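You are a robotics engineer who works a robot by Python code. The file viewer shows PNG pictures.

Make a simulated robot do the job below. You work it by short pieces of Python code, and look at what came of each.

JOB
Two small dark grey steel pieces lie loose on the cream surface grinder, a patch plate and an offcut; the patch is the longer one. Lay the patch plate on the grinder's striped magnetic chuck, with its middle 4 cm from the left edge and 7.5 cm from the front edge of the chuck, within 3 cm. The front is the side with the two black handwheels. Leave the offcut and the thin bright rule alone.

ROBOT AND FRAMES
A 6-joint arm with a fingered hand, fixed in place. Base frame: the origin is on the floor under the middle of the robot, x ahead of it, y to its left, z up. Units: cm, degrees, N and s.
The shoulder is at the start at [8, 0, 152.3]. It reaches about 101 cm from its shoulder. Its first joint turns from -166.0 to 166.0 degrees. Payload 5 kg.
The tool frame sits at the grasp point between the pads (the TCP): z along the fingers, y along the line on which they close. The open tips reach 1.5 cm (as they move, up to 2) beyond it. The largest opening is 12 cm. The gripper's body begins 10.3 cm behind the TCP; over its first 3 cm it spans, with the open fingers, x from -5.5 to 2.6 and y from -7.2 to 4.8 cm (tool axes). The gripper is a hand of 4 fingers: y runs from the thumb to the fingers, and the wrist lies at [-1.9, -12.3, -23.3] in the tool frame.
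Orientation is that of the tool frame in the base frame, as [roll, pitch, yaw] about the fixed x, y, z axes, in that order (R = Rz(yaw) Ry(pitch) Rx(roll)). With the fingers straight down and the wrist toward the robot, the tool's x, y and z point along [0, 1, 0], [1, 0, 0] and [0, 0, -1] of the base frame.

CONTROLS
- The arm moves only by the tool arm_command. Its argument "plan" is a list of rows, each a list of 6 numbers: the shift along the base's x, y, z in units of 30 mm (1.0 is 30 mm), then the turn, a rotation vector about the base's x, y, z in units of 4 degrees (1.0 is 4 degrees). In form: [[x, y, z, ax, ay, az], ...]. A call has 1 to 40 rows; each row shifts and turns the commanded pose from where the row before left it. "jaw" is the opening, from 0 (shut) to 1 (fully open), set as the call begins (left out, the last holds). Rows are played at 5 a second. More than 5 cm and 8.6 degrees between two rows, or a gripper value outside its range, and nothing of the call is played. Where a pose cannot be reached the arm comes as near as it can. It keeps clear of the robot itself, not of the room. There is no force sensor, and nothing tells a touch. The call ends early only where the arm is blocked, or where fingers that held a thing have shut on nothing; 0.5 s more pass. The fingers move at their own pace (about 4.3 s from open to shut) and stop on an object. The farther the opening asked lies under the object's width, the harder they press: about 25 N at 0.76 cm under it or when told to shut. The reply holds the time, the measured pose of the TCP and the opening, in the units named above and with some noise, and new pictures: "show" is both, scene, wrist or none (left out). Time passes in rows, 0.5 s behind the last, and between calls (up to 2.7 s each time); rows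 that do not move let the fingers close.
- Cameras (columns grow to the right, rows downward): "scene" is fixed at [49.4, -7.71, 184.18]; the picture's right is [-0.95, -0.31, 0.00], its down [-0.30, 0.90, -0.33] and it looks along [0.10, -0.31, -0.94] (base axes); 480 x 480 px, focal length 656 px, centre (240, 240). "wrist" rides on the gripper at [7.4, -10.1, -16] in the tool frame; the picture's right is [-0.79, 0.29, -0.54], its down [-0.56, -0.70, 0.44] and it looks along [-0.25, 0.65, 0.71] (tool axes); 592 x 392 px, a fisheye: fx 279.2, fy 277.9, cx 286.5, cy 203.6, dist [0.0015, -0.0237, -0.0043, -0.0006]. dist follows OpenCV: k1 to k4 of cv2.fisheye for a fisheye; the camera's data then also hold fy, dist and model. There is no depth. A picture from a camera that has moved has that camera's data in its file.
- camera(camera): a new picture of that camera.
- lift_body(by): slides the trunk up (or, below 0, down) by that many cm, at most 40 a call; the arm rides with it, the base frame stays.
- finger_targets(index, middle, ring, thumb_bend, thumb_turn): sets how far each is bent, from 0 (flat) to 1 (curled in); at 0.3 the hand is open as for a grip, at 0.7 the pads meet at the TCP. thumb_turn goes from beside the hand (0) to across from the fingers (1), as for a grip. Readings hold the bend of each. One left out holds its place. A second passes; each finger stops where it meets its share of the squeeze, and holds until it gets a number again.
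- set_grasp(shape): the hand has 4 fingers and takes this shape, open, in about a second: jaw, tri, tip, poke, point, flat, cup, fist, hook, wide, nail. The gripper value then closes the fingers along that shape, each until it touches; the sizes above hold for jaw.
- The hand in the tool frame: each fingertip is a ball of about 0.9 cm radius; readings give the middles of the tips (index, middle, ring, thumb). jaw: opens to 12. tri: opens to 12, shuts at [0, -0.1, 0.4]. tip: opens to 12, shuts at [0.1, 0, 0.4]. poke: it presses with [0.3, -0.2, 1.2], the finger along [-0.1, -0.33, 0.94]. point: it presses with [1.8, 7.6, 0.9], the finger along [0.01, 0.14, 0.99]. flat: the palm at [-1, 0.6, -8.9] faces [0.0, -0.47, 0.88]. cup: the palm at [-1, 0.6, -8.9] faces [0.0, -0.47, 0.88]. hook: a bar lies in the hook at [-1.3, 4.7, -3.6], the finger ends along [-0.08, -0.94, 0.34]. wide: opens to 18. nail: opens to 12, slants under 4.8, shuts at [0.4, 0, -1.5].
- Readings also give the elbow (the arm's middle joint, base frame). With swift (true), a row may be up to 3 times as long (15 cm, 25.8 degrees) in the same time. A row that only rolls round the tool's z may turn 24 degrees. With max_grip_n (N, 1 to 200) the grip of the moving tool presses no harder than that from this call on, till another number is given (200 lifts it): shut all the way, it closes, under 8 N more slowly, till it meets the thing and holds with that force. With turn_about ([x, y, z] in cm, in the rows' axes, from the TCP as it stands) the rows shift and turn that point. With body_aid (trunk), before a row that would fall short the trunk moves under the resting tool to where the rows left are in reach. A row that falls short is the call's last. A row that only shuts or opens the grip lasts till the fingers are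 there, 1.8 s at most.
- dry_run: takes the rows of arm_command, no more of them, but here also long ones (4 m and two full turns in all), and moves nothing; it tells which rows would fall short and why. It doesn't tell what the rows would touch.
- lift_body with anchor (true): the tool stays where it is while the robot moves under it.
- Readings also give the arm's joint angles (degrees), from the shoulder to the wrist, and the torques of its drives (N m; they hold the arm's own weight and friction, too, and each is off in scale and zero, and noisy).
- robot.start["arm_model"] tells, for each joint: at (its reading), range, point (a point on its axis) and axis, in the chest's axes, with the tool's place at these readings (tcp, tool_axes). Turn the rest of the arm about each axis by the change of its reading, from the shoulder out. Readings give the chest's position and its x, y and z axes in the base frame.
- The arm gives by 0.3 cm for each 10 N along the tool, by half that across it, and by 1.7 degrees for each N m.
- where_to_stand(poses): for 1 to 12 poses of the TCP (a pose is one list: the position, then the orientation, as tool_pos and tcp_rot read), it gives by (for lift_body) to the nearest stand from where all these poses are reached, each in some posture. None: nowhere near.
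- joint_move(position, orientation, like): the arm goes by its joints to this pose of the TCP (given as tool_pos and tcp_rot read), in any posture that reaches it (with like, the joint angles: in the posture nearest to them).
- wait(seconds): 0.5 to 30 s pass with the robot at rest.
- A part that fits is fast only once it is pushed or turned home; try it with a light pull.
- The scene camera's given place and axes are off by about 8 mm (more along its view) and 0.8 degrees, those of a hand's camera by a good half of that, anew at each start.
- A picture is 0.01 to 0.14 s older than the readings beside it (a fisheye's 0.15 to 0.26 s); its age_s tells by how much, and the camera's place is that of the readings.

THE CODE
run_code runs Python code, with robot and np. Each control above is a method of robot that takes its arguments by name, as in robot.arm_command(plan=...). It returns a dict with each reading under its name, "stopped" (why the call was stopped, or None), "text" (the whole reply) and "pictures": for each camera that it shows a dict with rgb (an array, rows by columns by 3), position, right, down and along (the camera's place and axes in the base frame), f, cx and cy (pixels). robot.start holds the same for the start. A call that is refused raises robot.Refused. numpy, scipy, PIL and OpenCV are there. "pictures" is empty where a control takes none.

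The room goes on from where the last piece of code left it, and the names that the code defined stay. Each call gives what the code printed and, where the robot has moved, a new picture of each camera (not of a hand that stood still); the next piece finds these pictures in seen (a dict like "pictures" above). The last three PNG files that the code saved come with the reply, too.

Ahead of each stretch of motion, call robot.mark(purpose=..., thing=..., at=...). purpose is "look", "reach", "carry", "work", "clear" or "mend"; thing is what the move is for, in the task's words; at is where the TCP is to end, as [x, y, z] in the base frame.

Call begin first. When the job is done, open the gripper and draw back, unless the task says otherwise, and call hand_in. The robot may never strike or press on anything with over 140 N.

Request:
begin()

```text
The code runs in /workdir/runs/start0.
time_s: 0.0
tool_pos: [46.44, -37.33, 119.91]
tcp_rot: [180.0, 0.0, 90.0]
gripper_width: 11.99
shape: jaw
bend: [0.3, 0.3, 0.3, 0.3, 0.97]
fingertips: [[0.84, 6.79, 0.42], [-1.47, 6.91, 0.45], [-3.65, 6.9, 0.03], [-0.02, -6.88, 0.2]]
joint angles: [56.3, 29.3, 0.0, 113.0, 33.6, -115.2, -34.3]
joint torques: [-0.94, 20.18, -1.1, 9.03, 0.44, 1.18, 0.15]
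elbow: [20.66, -19.29, 118.69]
trunk travel left (down, up): [-80.2, 3.8]
chest position: [-0.17, -0.09, 152.3]
chest axes: [[1.0, 0.0002, -0.0001], [-0.0002, 1.0, 0.0001], [0.0001, -0.0001, 1.0]]
at 0 s; pictures: scene, wrist
```

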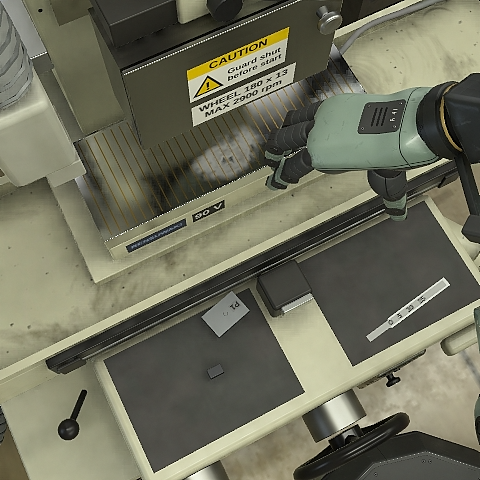

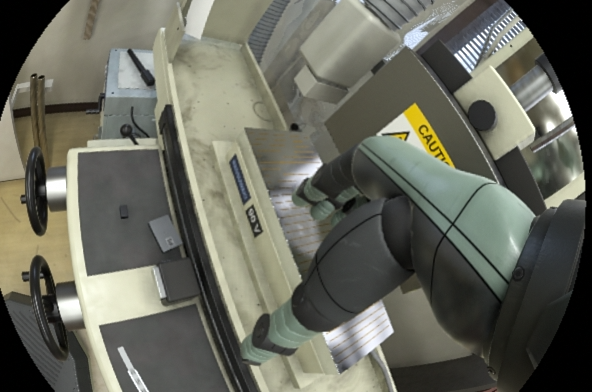

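```python
from PIL import Image
import cv2
s=robot.start
print(s.keys())
print(s['arm_model'])
for k,p in s['pictures'].items():
    print(k,{a:b for a,b in p.items() if a!='rgb'})
    Image.fromarray(p['rgb']).resize((p['rgb'].shape[1]*2,p['rgb'].shape[0]*2),Image.LANCZOS).save(k+'0.png')
P0=s['pictures']
Image.fromarray(P0['scene']['rgb'][270:400,170:300]).resize((1040,1040),Image.BICUBIC).save('crop0.png')
```

```text
dict_keys(['stopped', 'text', 'time_s', 'tool_pos', 'tcp_rot', 'gripper_width', 'shape', 'bend', 'fingertips', 'joint angles', 'joint torques', 'elbow', 'trunk travel left (down, up)', 'chest position', 'chest axes', 'pictures', 'arm_model'])
{'at': [56.28, 29.27, 0.0, 112.98, 33.64, -115.17, -34.27], 'range': [[-164.0, 164.0], [-66.0, 124.0], [0.0, 0.0], [2.0, 147.0], [-164.0, 164.0], [-115.0, 115.0], [-172.0, 172.0]], 'point': [[7.99, 0.02, 10.51], [7.99, 0.02, 0.01], [11.3, -4.95, -10.65], [20.91, -19.35, -33.61], [26.31, -27.43, -27.38], [34.16, -39.2, -9.1], [38.38, -39.2, -14.68]], 'axis': [[0.0001, -0.0001, -1.0], [-0.8318, -0.5551, 0.0], [0.0, 0.0, 0.0], [-0.8318, -0.5551, 0.0], [0.3398, -0.5091, 0.7908], [-0.4493, -0.8265, -0.3391], [0.6033, -0.0008, -0.7975]], 'slides': [False, False, False, False, False, False, False], 'tcp': [46.5, -37.28, -32.38], 'tool_axes': [[0.0003, 1.0, -0.0008], [1.0, -0.0003, 0.0019], [0.0019, -0.0008, -1.0]]}
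scene {'position': array([ 49.4 ,  -7.71, 184.18]), 'right': array([-0.9498, -0.3129,  0.    ]), 'down': array([-0.2956,  0.8973, -0.3278]), 'along': array([ 0.1025, -0.3113, -0.9448]), 'f': 656.4, 'cx': 240.0, 'cy': 240.0, 'age_s': 0.094}
wrist {'position': array([ 36.4 , -29.78, 136.07]), 'right': array([ 0.2873, -0.7892,  0.5428]), 'down': array([-0.6991, -0.5602, -0.4443]), 'along': array([ 0.6548, -0.2519, -0.7127]), 'f': 279.2, 'cx': 286.5, 'cy': 203.6, 'fy': 277.9, 'dist': array([ 0.0015, -0.0237, -0.0043, -0.0006]), 'model': 'fisheye', 'age_s': 0.244}
at 0 s; pictures: scene0.png, wrist0.png, crop0.png
```

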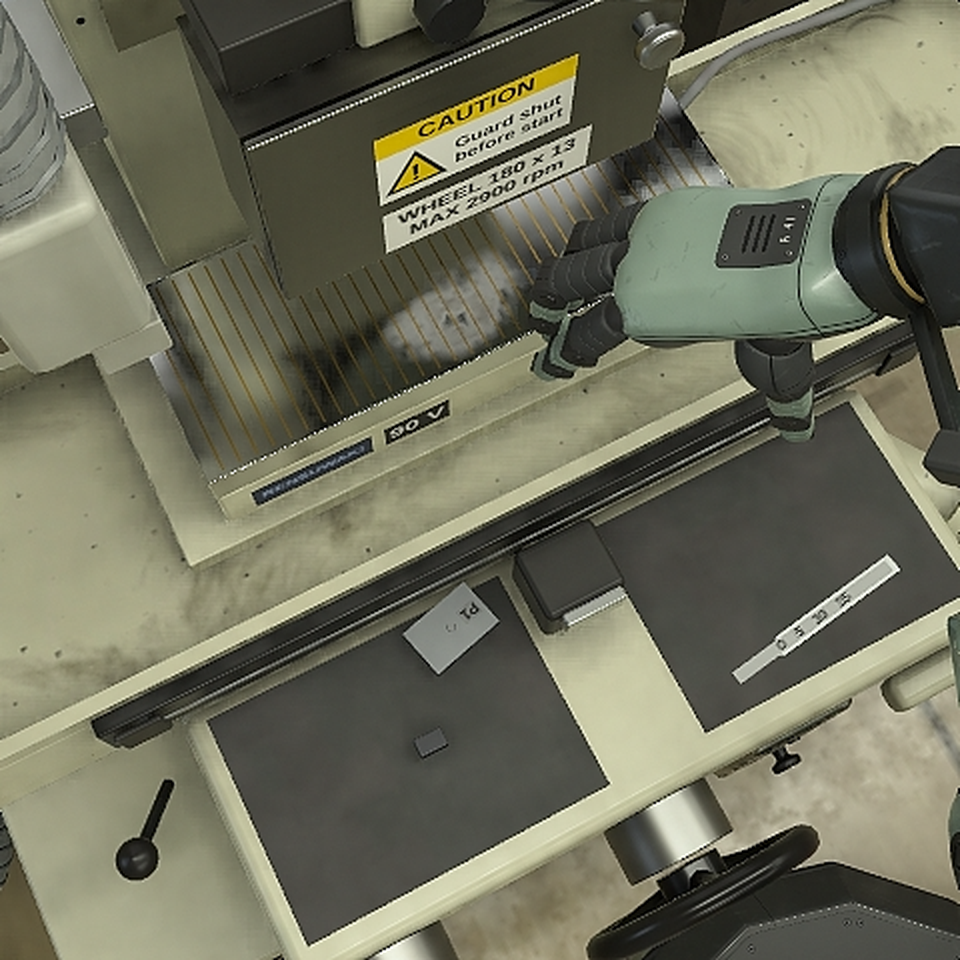

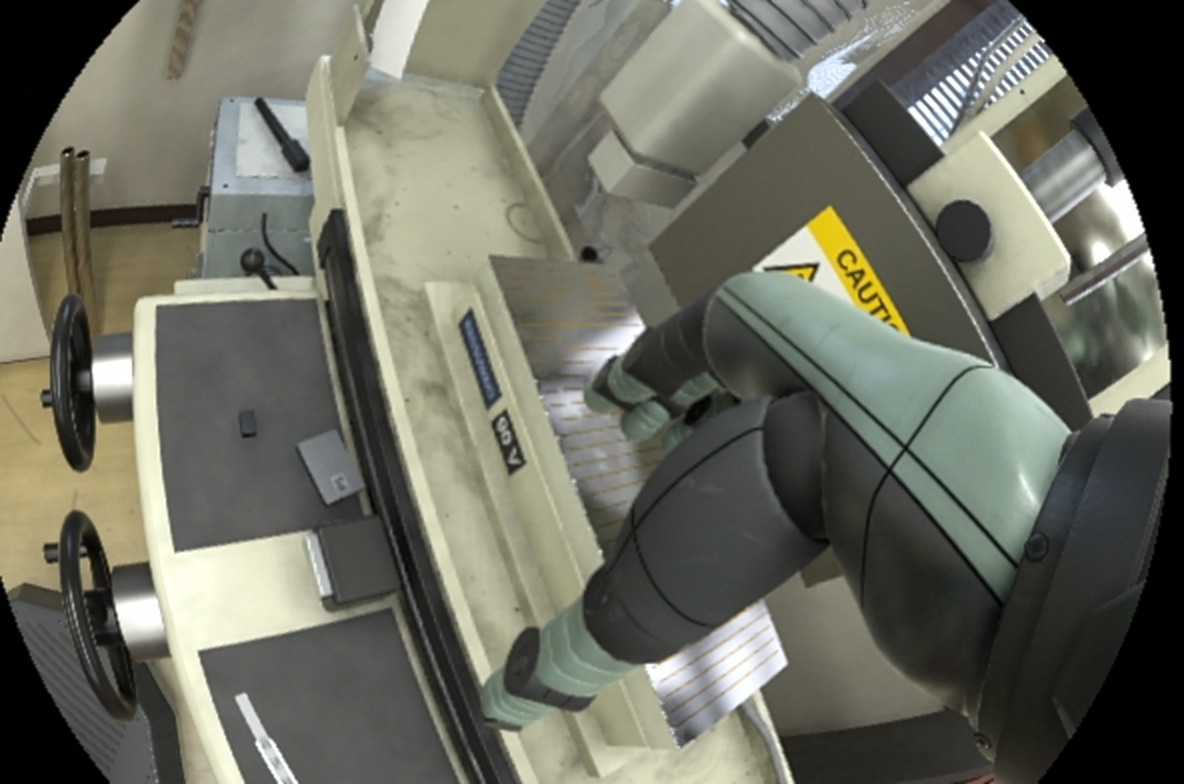

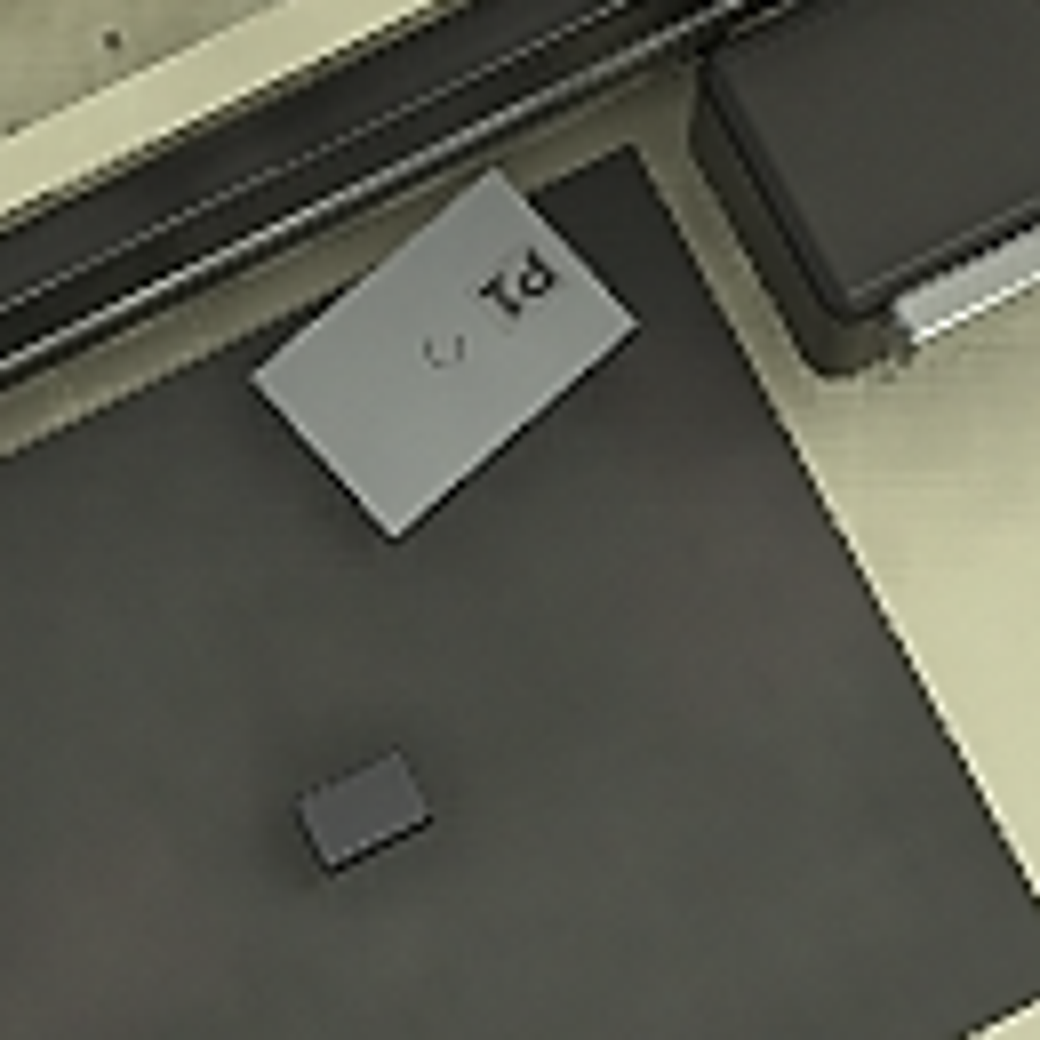

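```python
def grab(cam,n=4):
    ps=[robot.camera(camera=cam)['pictures'][cam] for i in range(n)]
    p=dict(ps[-1]); p['rgb']=np.mean([q['rgb'].astype(float) for q in ps],0).round().astype(np.uint8)
    for k in ['position','right','down','along']:
        p[k]=np.mean([q[k] for q in ps],0)
    return p
S0=grab('scene'); W0=grab('wrist')
print({a:b for a,b in W0.items() if a!='rgb'})
from PIL import ImageDraw
def crop(p,x0,y0,x1,y1,name,sc=8,pts=None,gain=1.0):
    im=Image.fromarray(np.clip(p['rgb'][y0:y1,x0:x1]*gain,0,255).astype(np.uint8)).resize(((x1-x0)*sc,(y1-y0)*sc),Image.BICUBIC)
    d=ImageDraw.Draw(im)
    st=10 if sc>=5 else 20
    for x in range((x0//st+1)*st,x1,st):
        X=(x-x0+0.5)*sc; d.line([X,0,X,8],fill='red'); d.text((X-8,10),str(x),fill='red')
    for y in range((y0//st+1)*st,y1,st):
        Y=(y-y0+0.5)*sc; d.line([0,Y,8,Y],fill='red'); d.text((10,Y-5),str(y),fill='red')
    if pts is not None:
        for u,v in pts:
            X=(u-x0+.5)*sc;Y=(v-y0+.5)*sc
            d.ellipse([X-3,Y-3,X+3,Y+3],outline='cyan')
    im.save(name)
def ray(p,u,v):
    if p.get('model')=='fisheye':
        K=np.array([[p['f'],0,p['cx']],[0,p['fy'],p['cy']],[0,0,1.]])
        xd=(u-p['cx'])/p['f']; yd=(v-p['cy'])/p['fy']; td=np.hypot(xd,yd); t=td; k=p['dist']
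        for i in range(30): t=td/(1+k[0]*t**2+k[1]*t**4+k[2]*t**6+k[3]*t**8)
        d=np.array([np.sin(t)*xd/td,np.sin(t)*yd/td,np.cos(t)])
    else:
        d=np.array([(u-p['cx'])/p['f'],(v-p['cy'])/p['f'],1.])
    w=d[0]*p['right']+d[1]*p['down']+d[2]*p['along']
    return np.array(p['position']),w/np.linalg.norm(w)
def proj(p,X):
    q=np.array(X)-p['position']; x,y,z=q@p['right'],q@p['down'],q@p['along']
    if p.get('model')=='fisheye':
        r=np.hypot(x,y); t=np.arctan2(r,z); k=p['dist']; td=t*(1+k[0]*t**2+k[1]*t**4+k[2]*t**6+k[3]*t**8)
        return np.array([p['cx']+p['f']*td*x/r,p['cy']+p['fy']*td*y/r])
    return np.array([p['cx']+p['f']*x/z,p['cy']+p['f']*y/z])
def onz(p,u,v,z):
    o,d=ray(p,u,v); return o+d*(z-o[2])/d[2]
def tri(obs):
    A=np.zeros((3,3));b=np.zeros(3);rs=[ray(p,*uv) for p,uv in obs]
    for o,d in rs:
        M=np.eye(3)-np.outer(d,d);A+=M;b+=M@o
    X=np.linalg.solve(A,b)
    return X,[np.linalg.norm(np.cross(X-o,d)) for o,d in rs]
crop(W0,65,135,215,295,'a.png',7)
crop(W0,200,100,350,250,'b.png',7)
crop(S0,50,110,200,300,'c.png',6)
```

```text
{'position': array([ 36.4 , -29.78, 136.07]), 'right': array([ 0.2873, -0.7892,  0.5428]), 'down': array([-0.6991, -0.5602, -0.4443]), 'along': array([ 0.6548, -0.2519, -0.7127]), 'f': 279.2, 'cx': 286.5, 'cy': 203.6, 'fy': 277.9, 'dist': array([ 0.0015, -0.0237, -0.0043, -0.0006]), 'model': 'fisheye', 'age_s': 0.244}
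at 0 s; pictures: a.png, b.png, c.png
```

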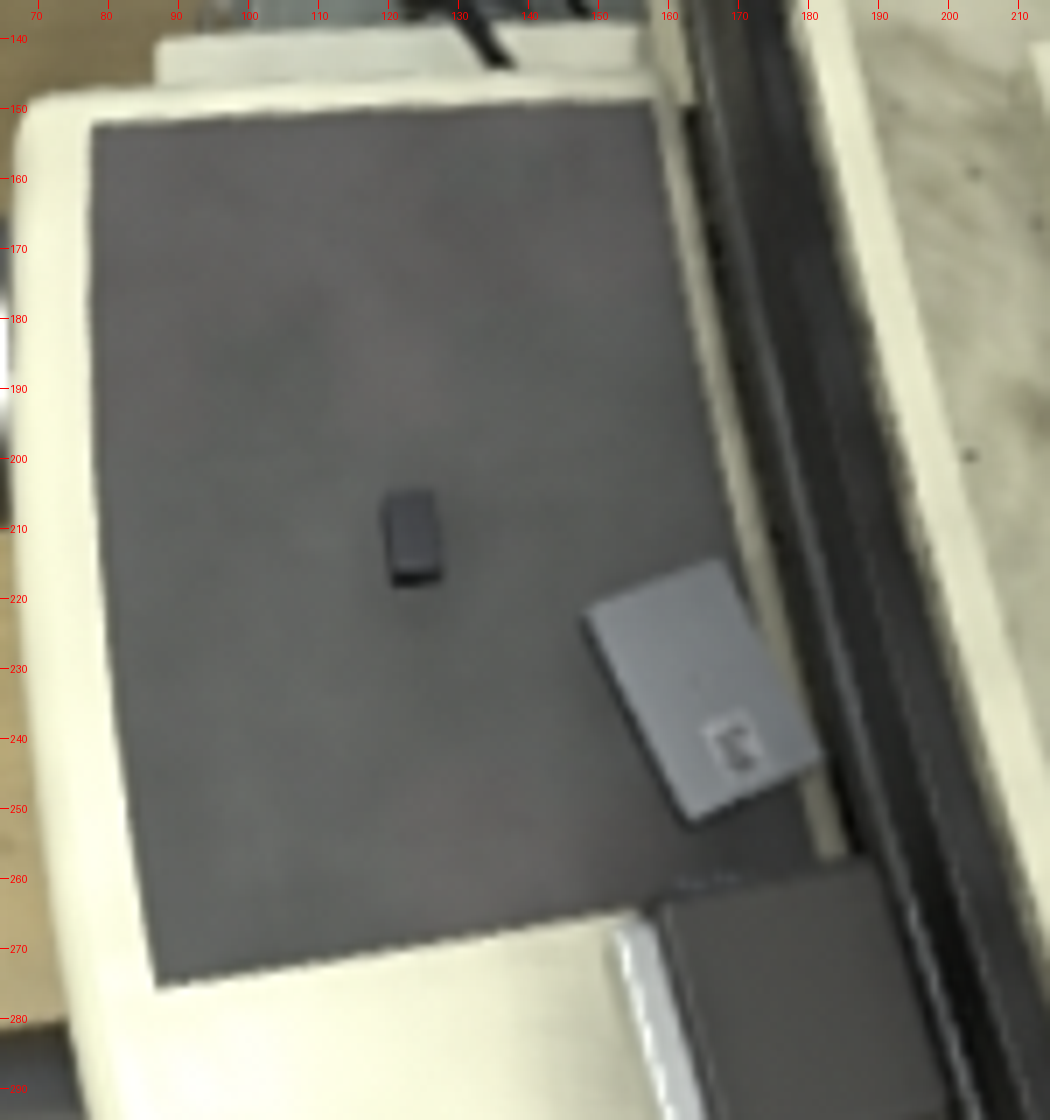

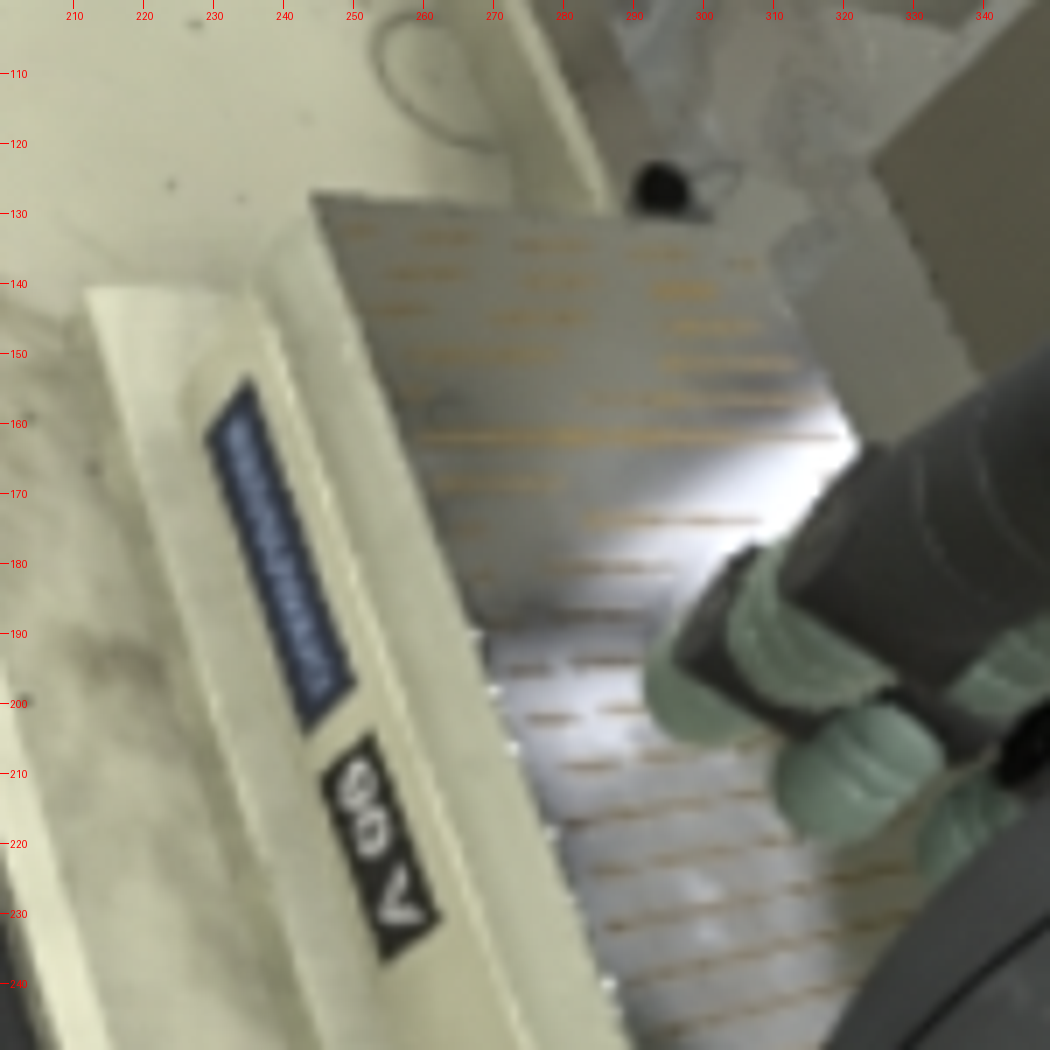

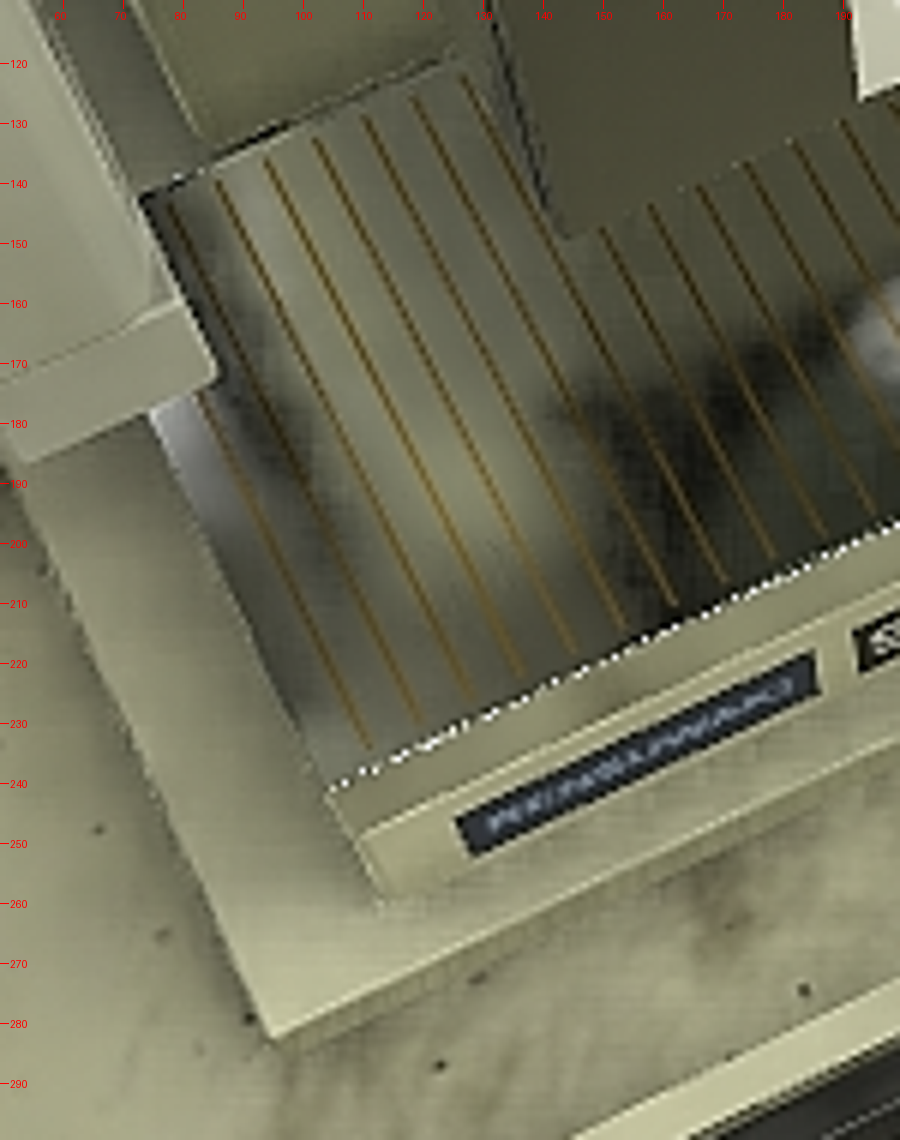

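```python
np.set_printoptions(precision=2,suppress=True)
F={'pLB':((200.75,316.6),(166.9,214.1)),'pLF':((218.75,337),(147.8,221.6)),'pRF':((249.5,309.75),(163.4,252.1)),'pRB':((231.6,290.5),(182.5,243.1)),
'mLB':((103.5,360),(157.8,148.8)),'mLF':((154,472),(77.6,152.5)),'mRF':((304,391),(86.8,275.8)),
'off':((215,371),(123.3,210.5)),'chFL':((103.8,241),(243.8,126.8)),'baseFL':((95,282.3),(211.5,140.7)),
'lab1':((124.8,246),(235,152.8)),'lab2':((128,252.3),(228.5,162)),'lab3':((185,217.5),(250.3,197.3)),'lab4':((186.3,224.6),(243,204.7)),
'guardBL':((143.5,149.5),(323.5,123)),'guardTL':((122,70),(407,46)),'cautTL':((187,69.5),(415,103)),'speck':((183.3,274.5),(203,199.6))}
for k,(a,b) in F.items():
    X,e=tri([(S0,a),(W0,b)]);print(k,X,np.array(e))
crop(S0,90,250,330,480,'a.png',5)
crop(S0,0,0,200,240,'b.png',5)
crop(W0,260,0,460,160,'c.png',6)
```

```text
pLB [ 61.42 -25.84  87.28] [0.47 0.47]
pLF [ 57.77 -23.72  87.48] [0.52 0.52]
pRF [ 54.8  -29.26  86.59] [0.5 0.5]
pRB [ 58.44 -31.36  86.49] [0.39 0.39]
mLB [ 72.91 -15.37  87.2 ] [0.35 0.35]
mLF [60.02 -3.15 88.16] [0.56 0.56]
mRF [ 43.1  -20.14  87.4 ] [0.89 0.89]
off [ 56.57 -18.78  87.89] [0.58 0.58]
chFL [ 74.6  -28.29 104.42] [0.09 0.09]
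baseFL [ 76.3  -24.49  95.21] [0.21 0.21]
lab1 [ 73.21 -29.81  99.31] [0.13 0.13]
lab2 [ 73.3  -29.86  96.18] [0.17 0.17]
lab3 [ 66.93 -36.45  98.87] [0.12 0.12]
lab4 [ 66.99 -36.47  95.87] [0.15 0.15]
guardBL [ 70.56 -36.92 116.94] [0.12 0.12]
guardTL [ 70.26 -36.96 132.91] [0.17 0.17]
cautTL [ 65.69 -41.14 129.36] [0.29 0.29]
speck [ 65.37 -30.04  92.46] [0.29 0.29]
at 0 s; pictures: a.png, b.png, c.png
```

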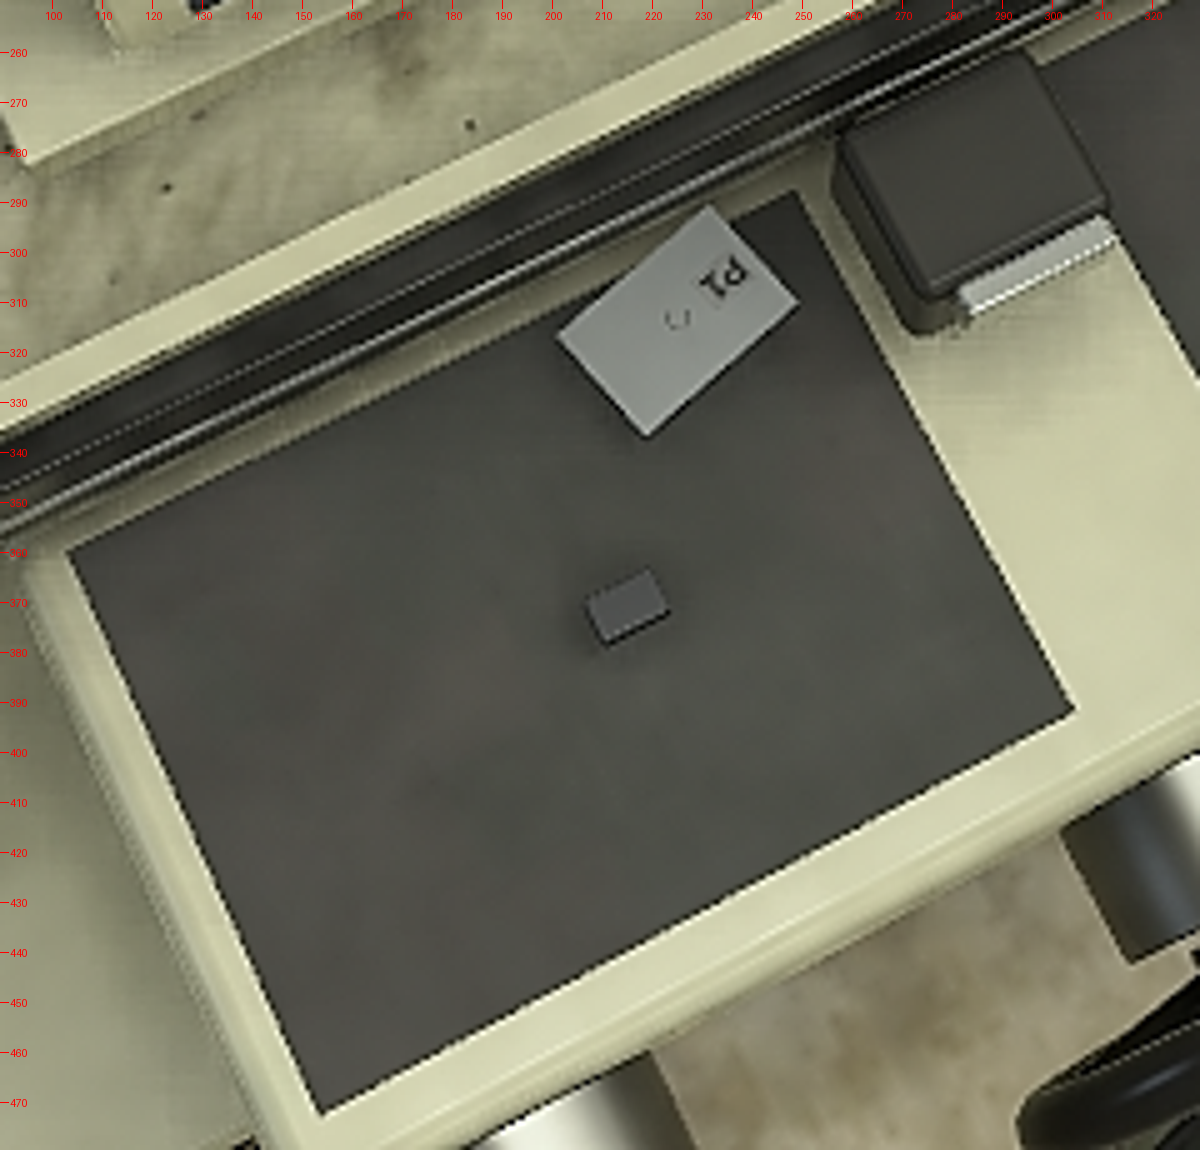

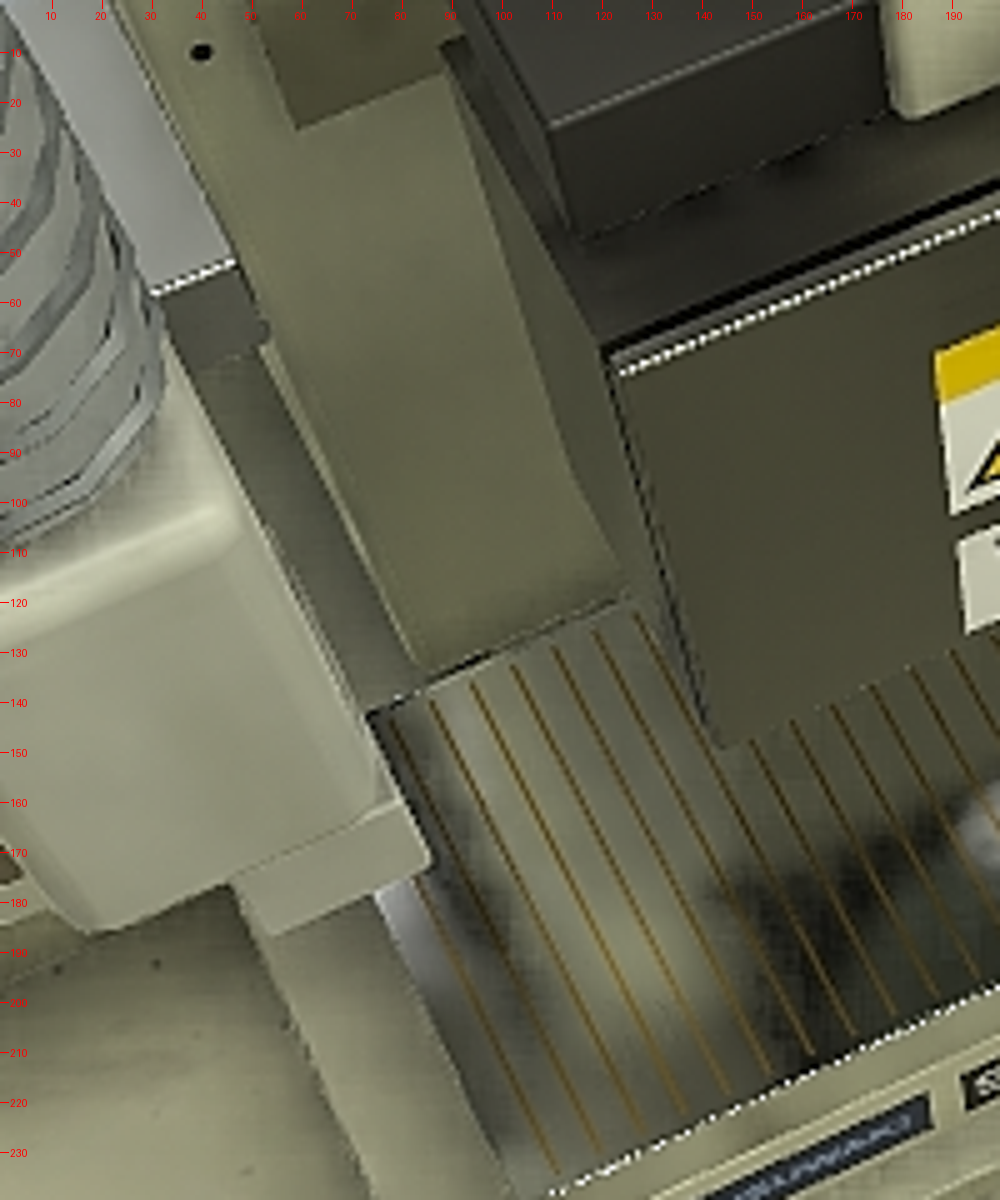

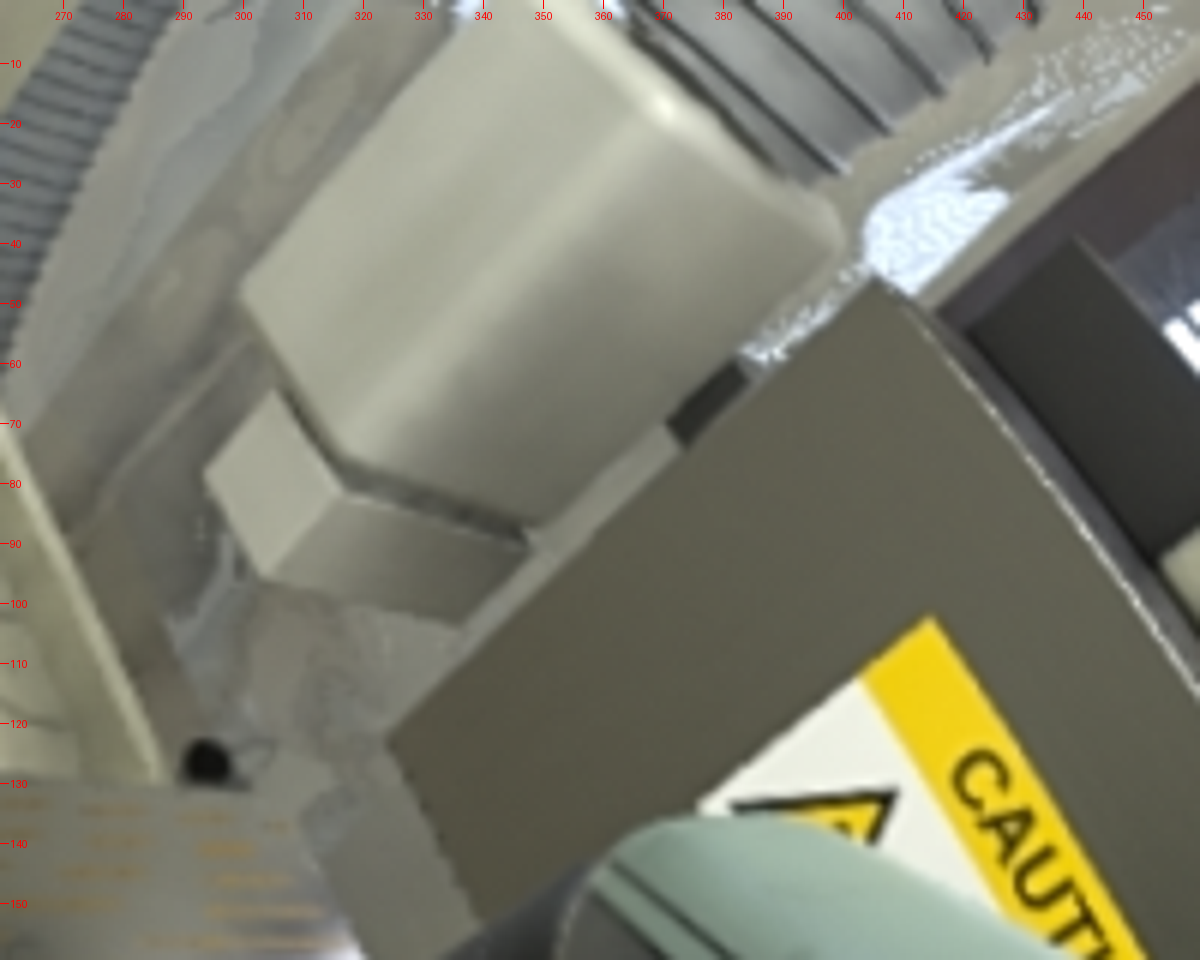

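```python
crop(S0,0,310,130,420,'a.png',9,gain=1.3)
crop(W0,130,70,220,170,'b.png',11,gain=1.3)
crop(W0,140,235,250,335,'c.png',10,gain=1.4)
```

```text
at 0 s; pictures: a.png, b.png, c.png
```

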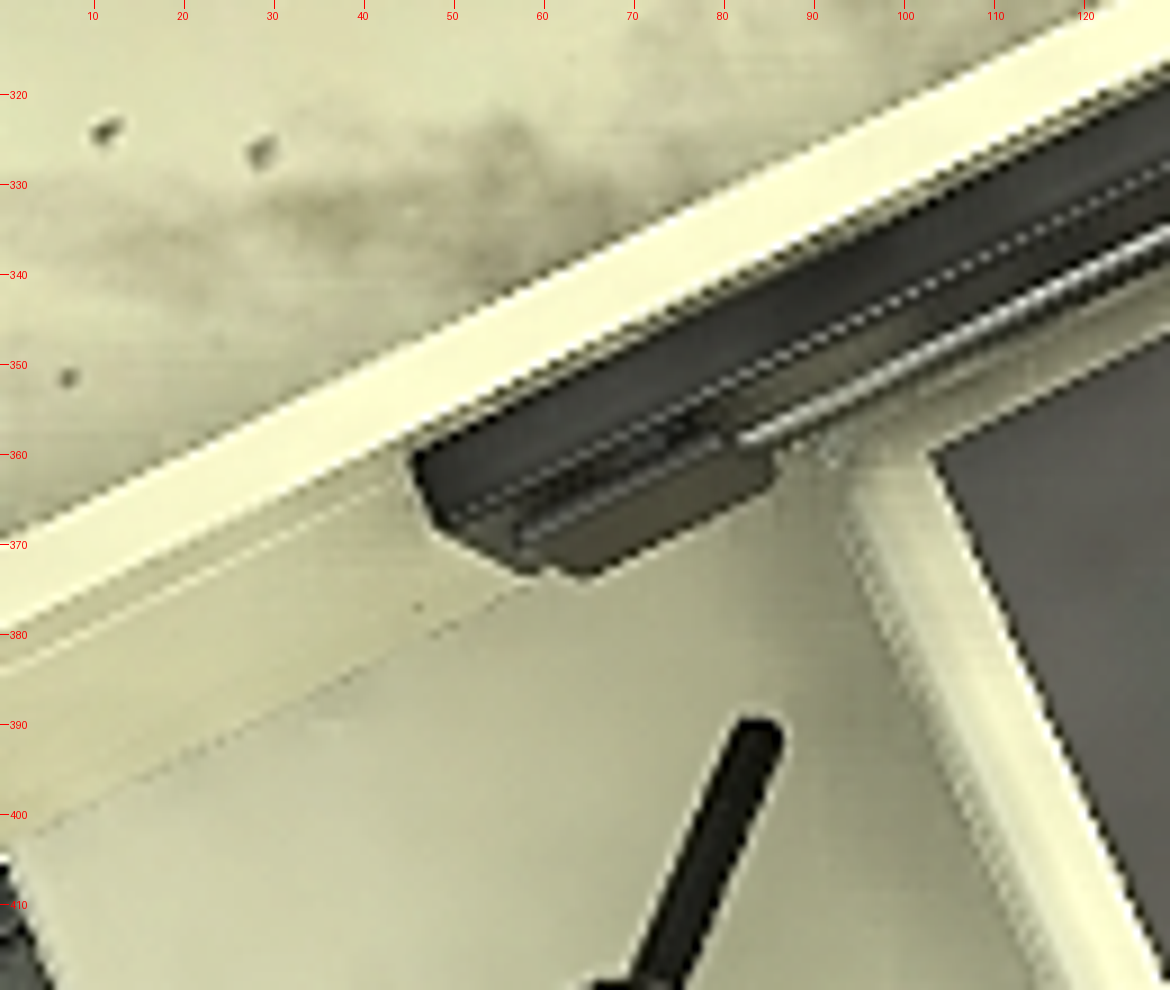

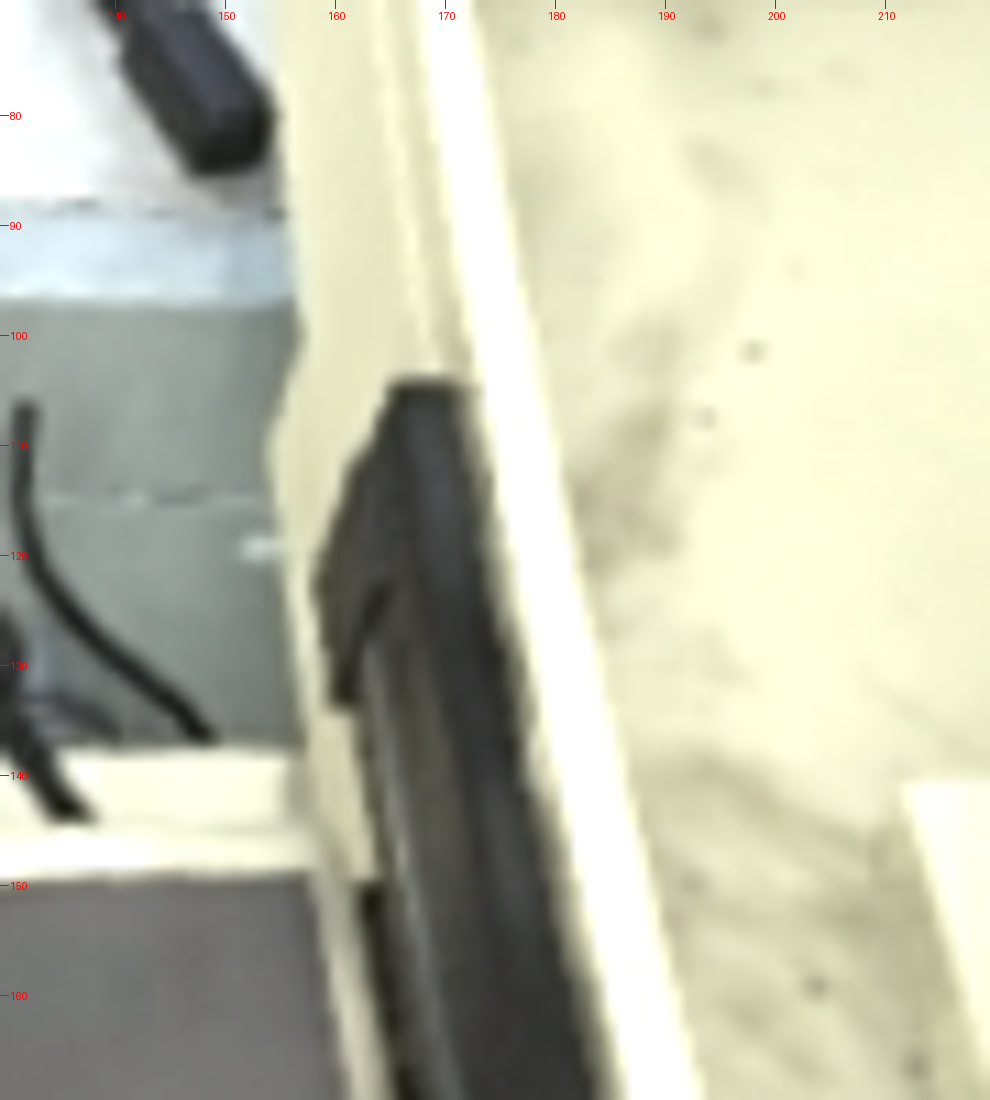

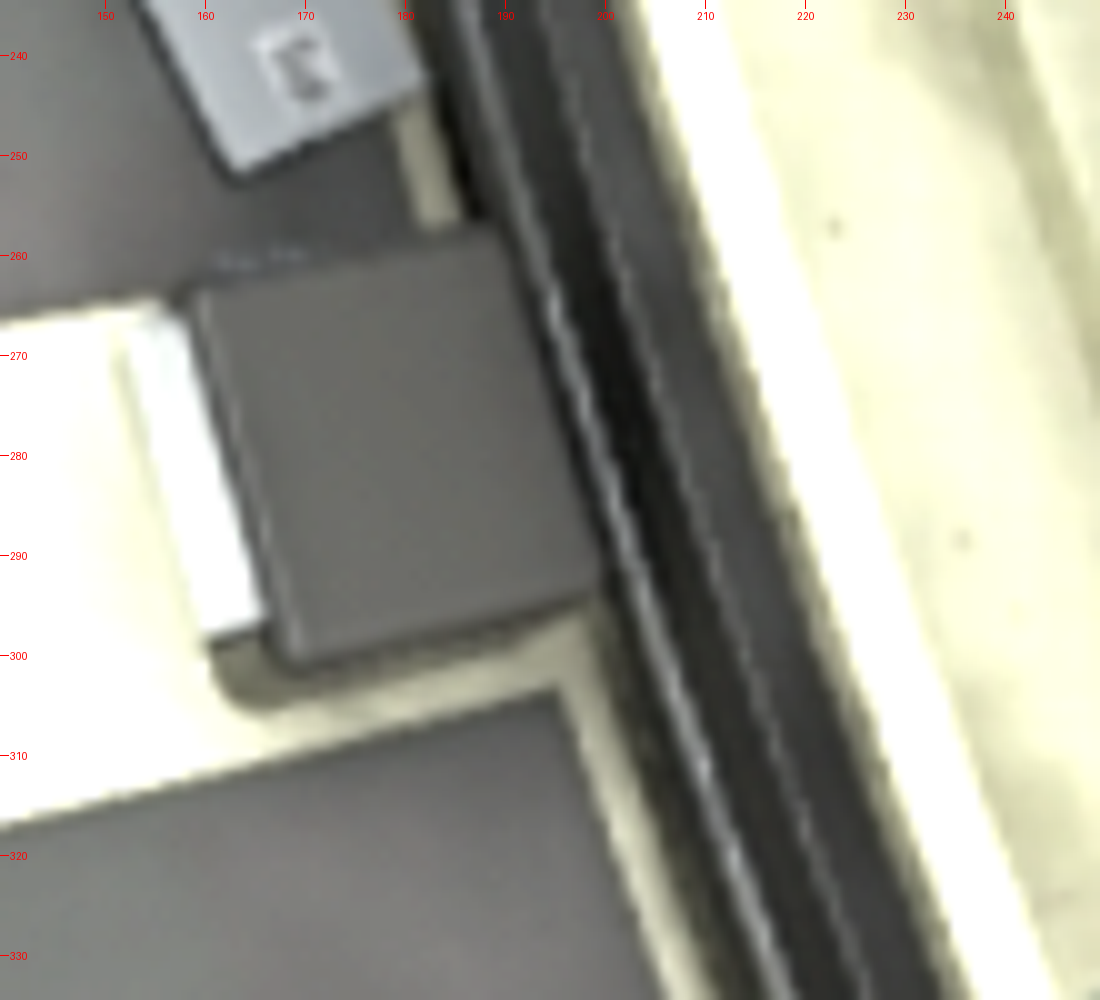

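```python
crop(S0,250,60,480,240,'d.png',5,gain=1.2)
crop(S0,290,180,480,390,'e.png',5,gain=1.2)
crop(W0,80,270,420,392,'f.png',4,gain=1.0)
```

```text
at 0 s; pictures: d.png, e.png, f.png
```

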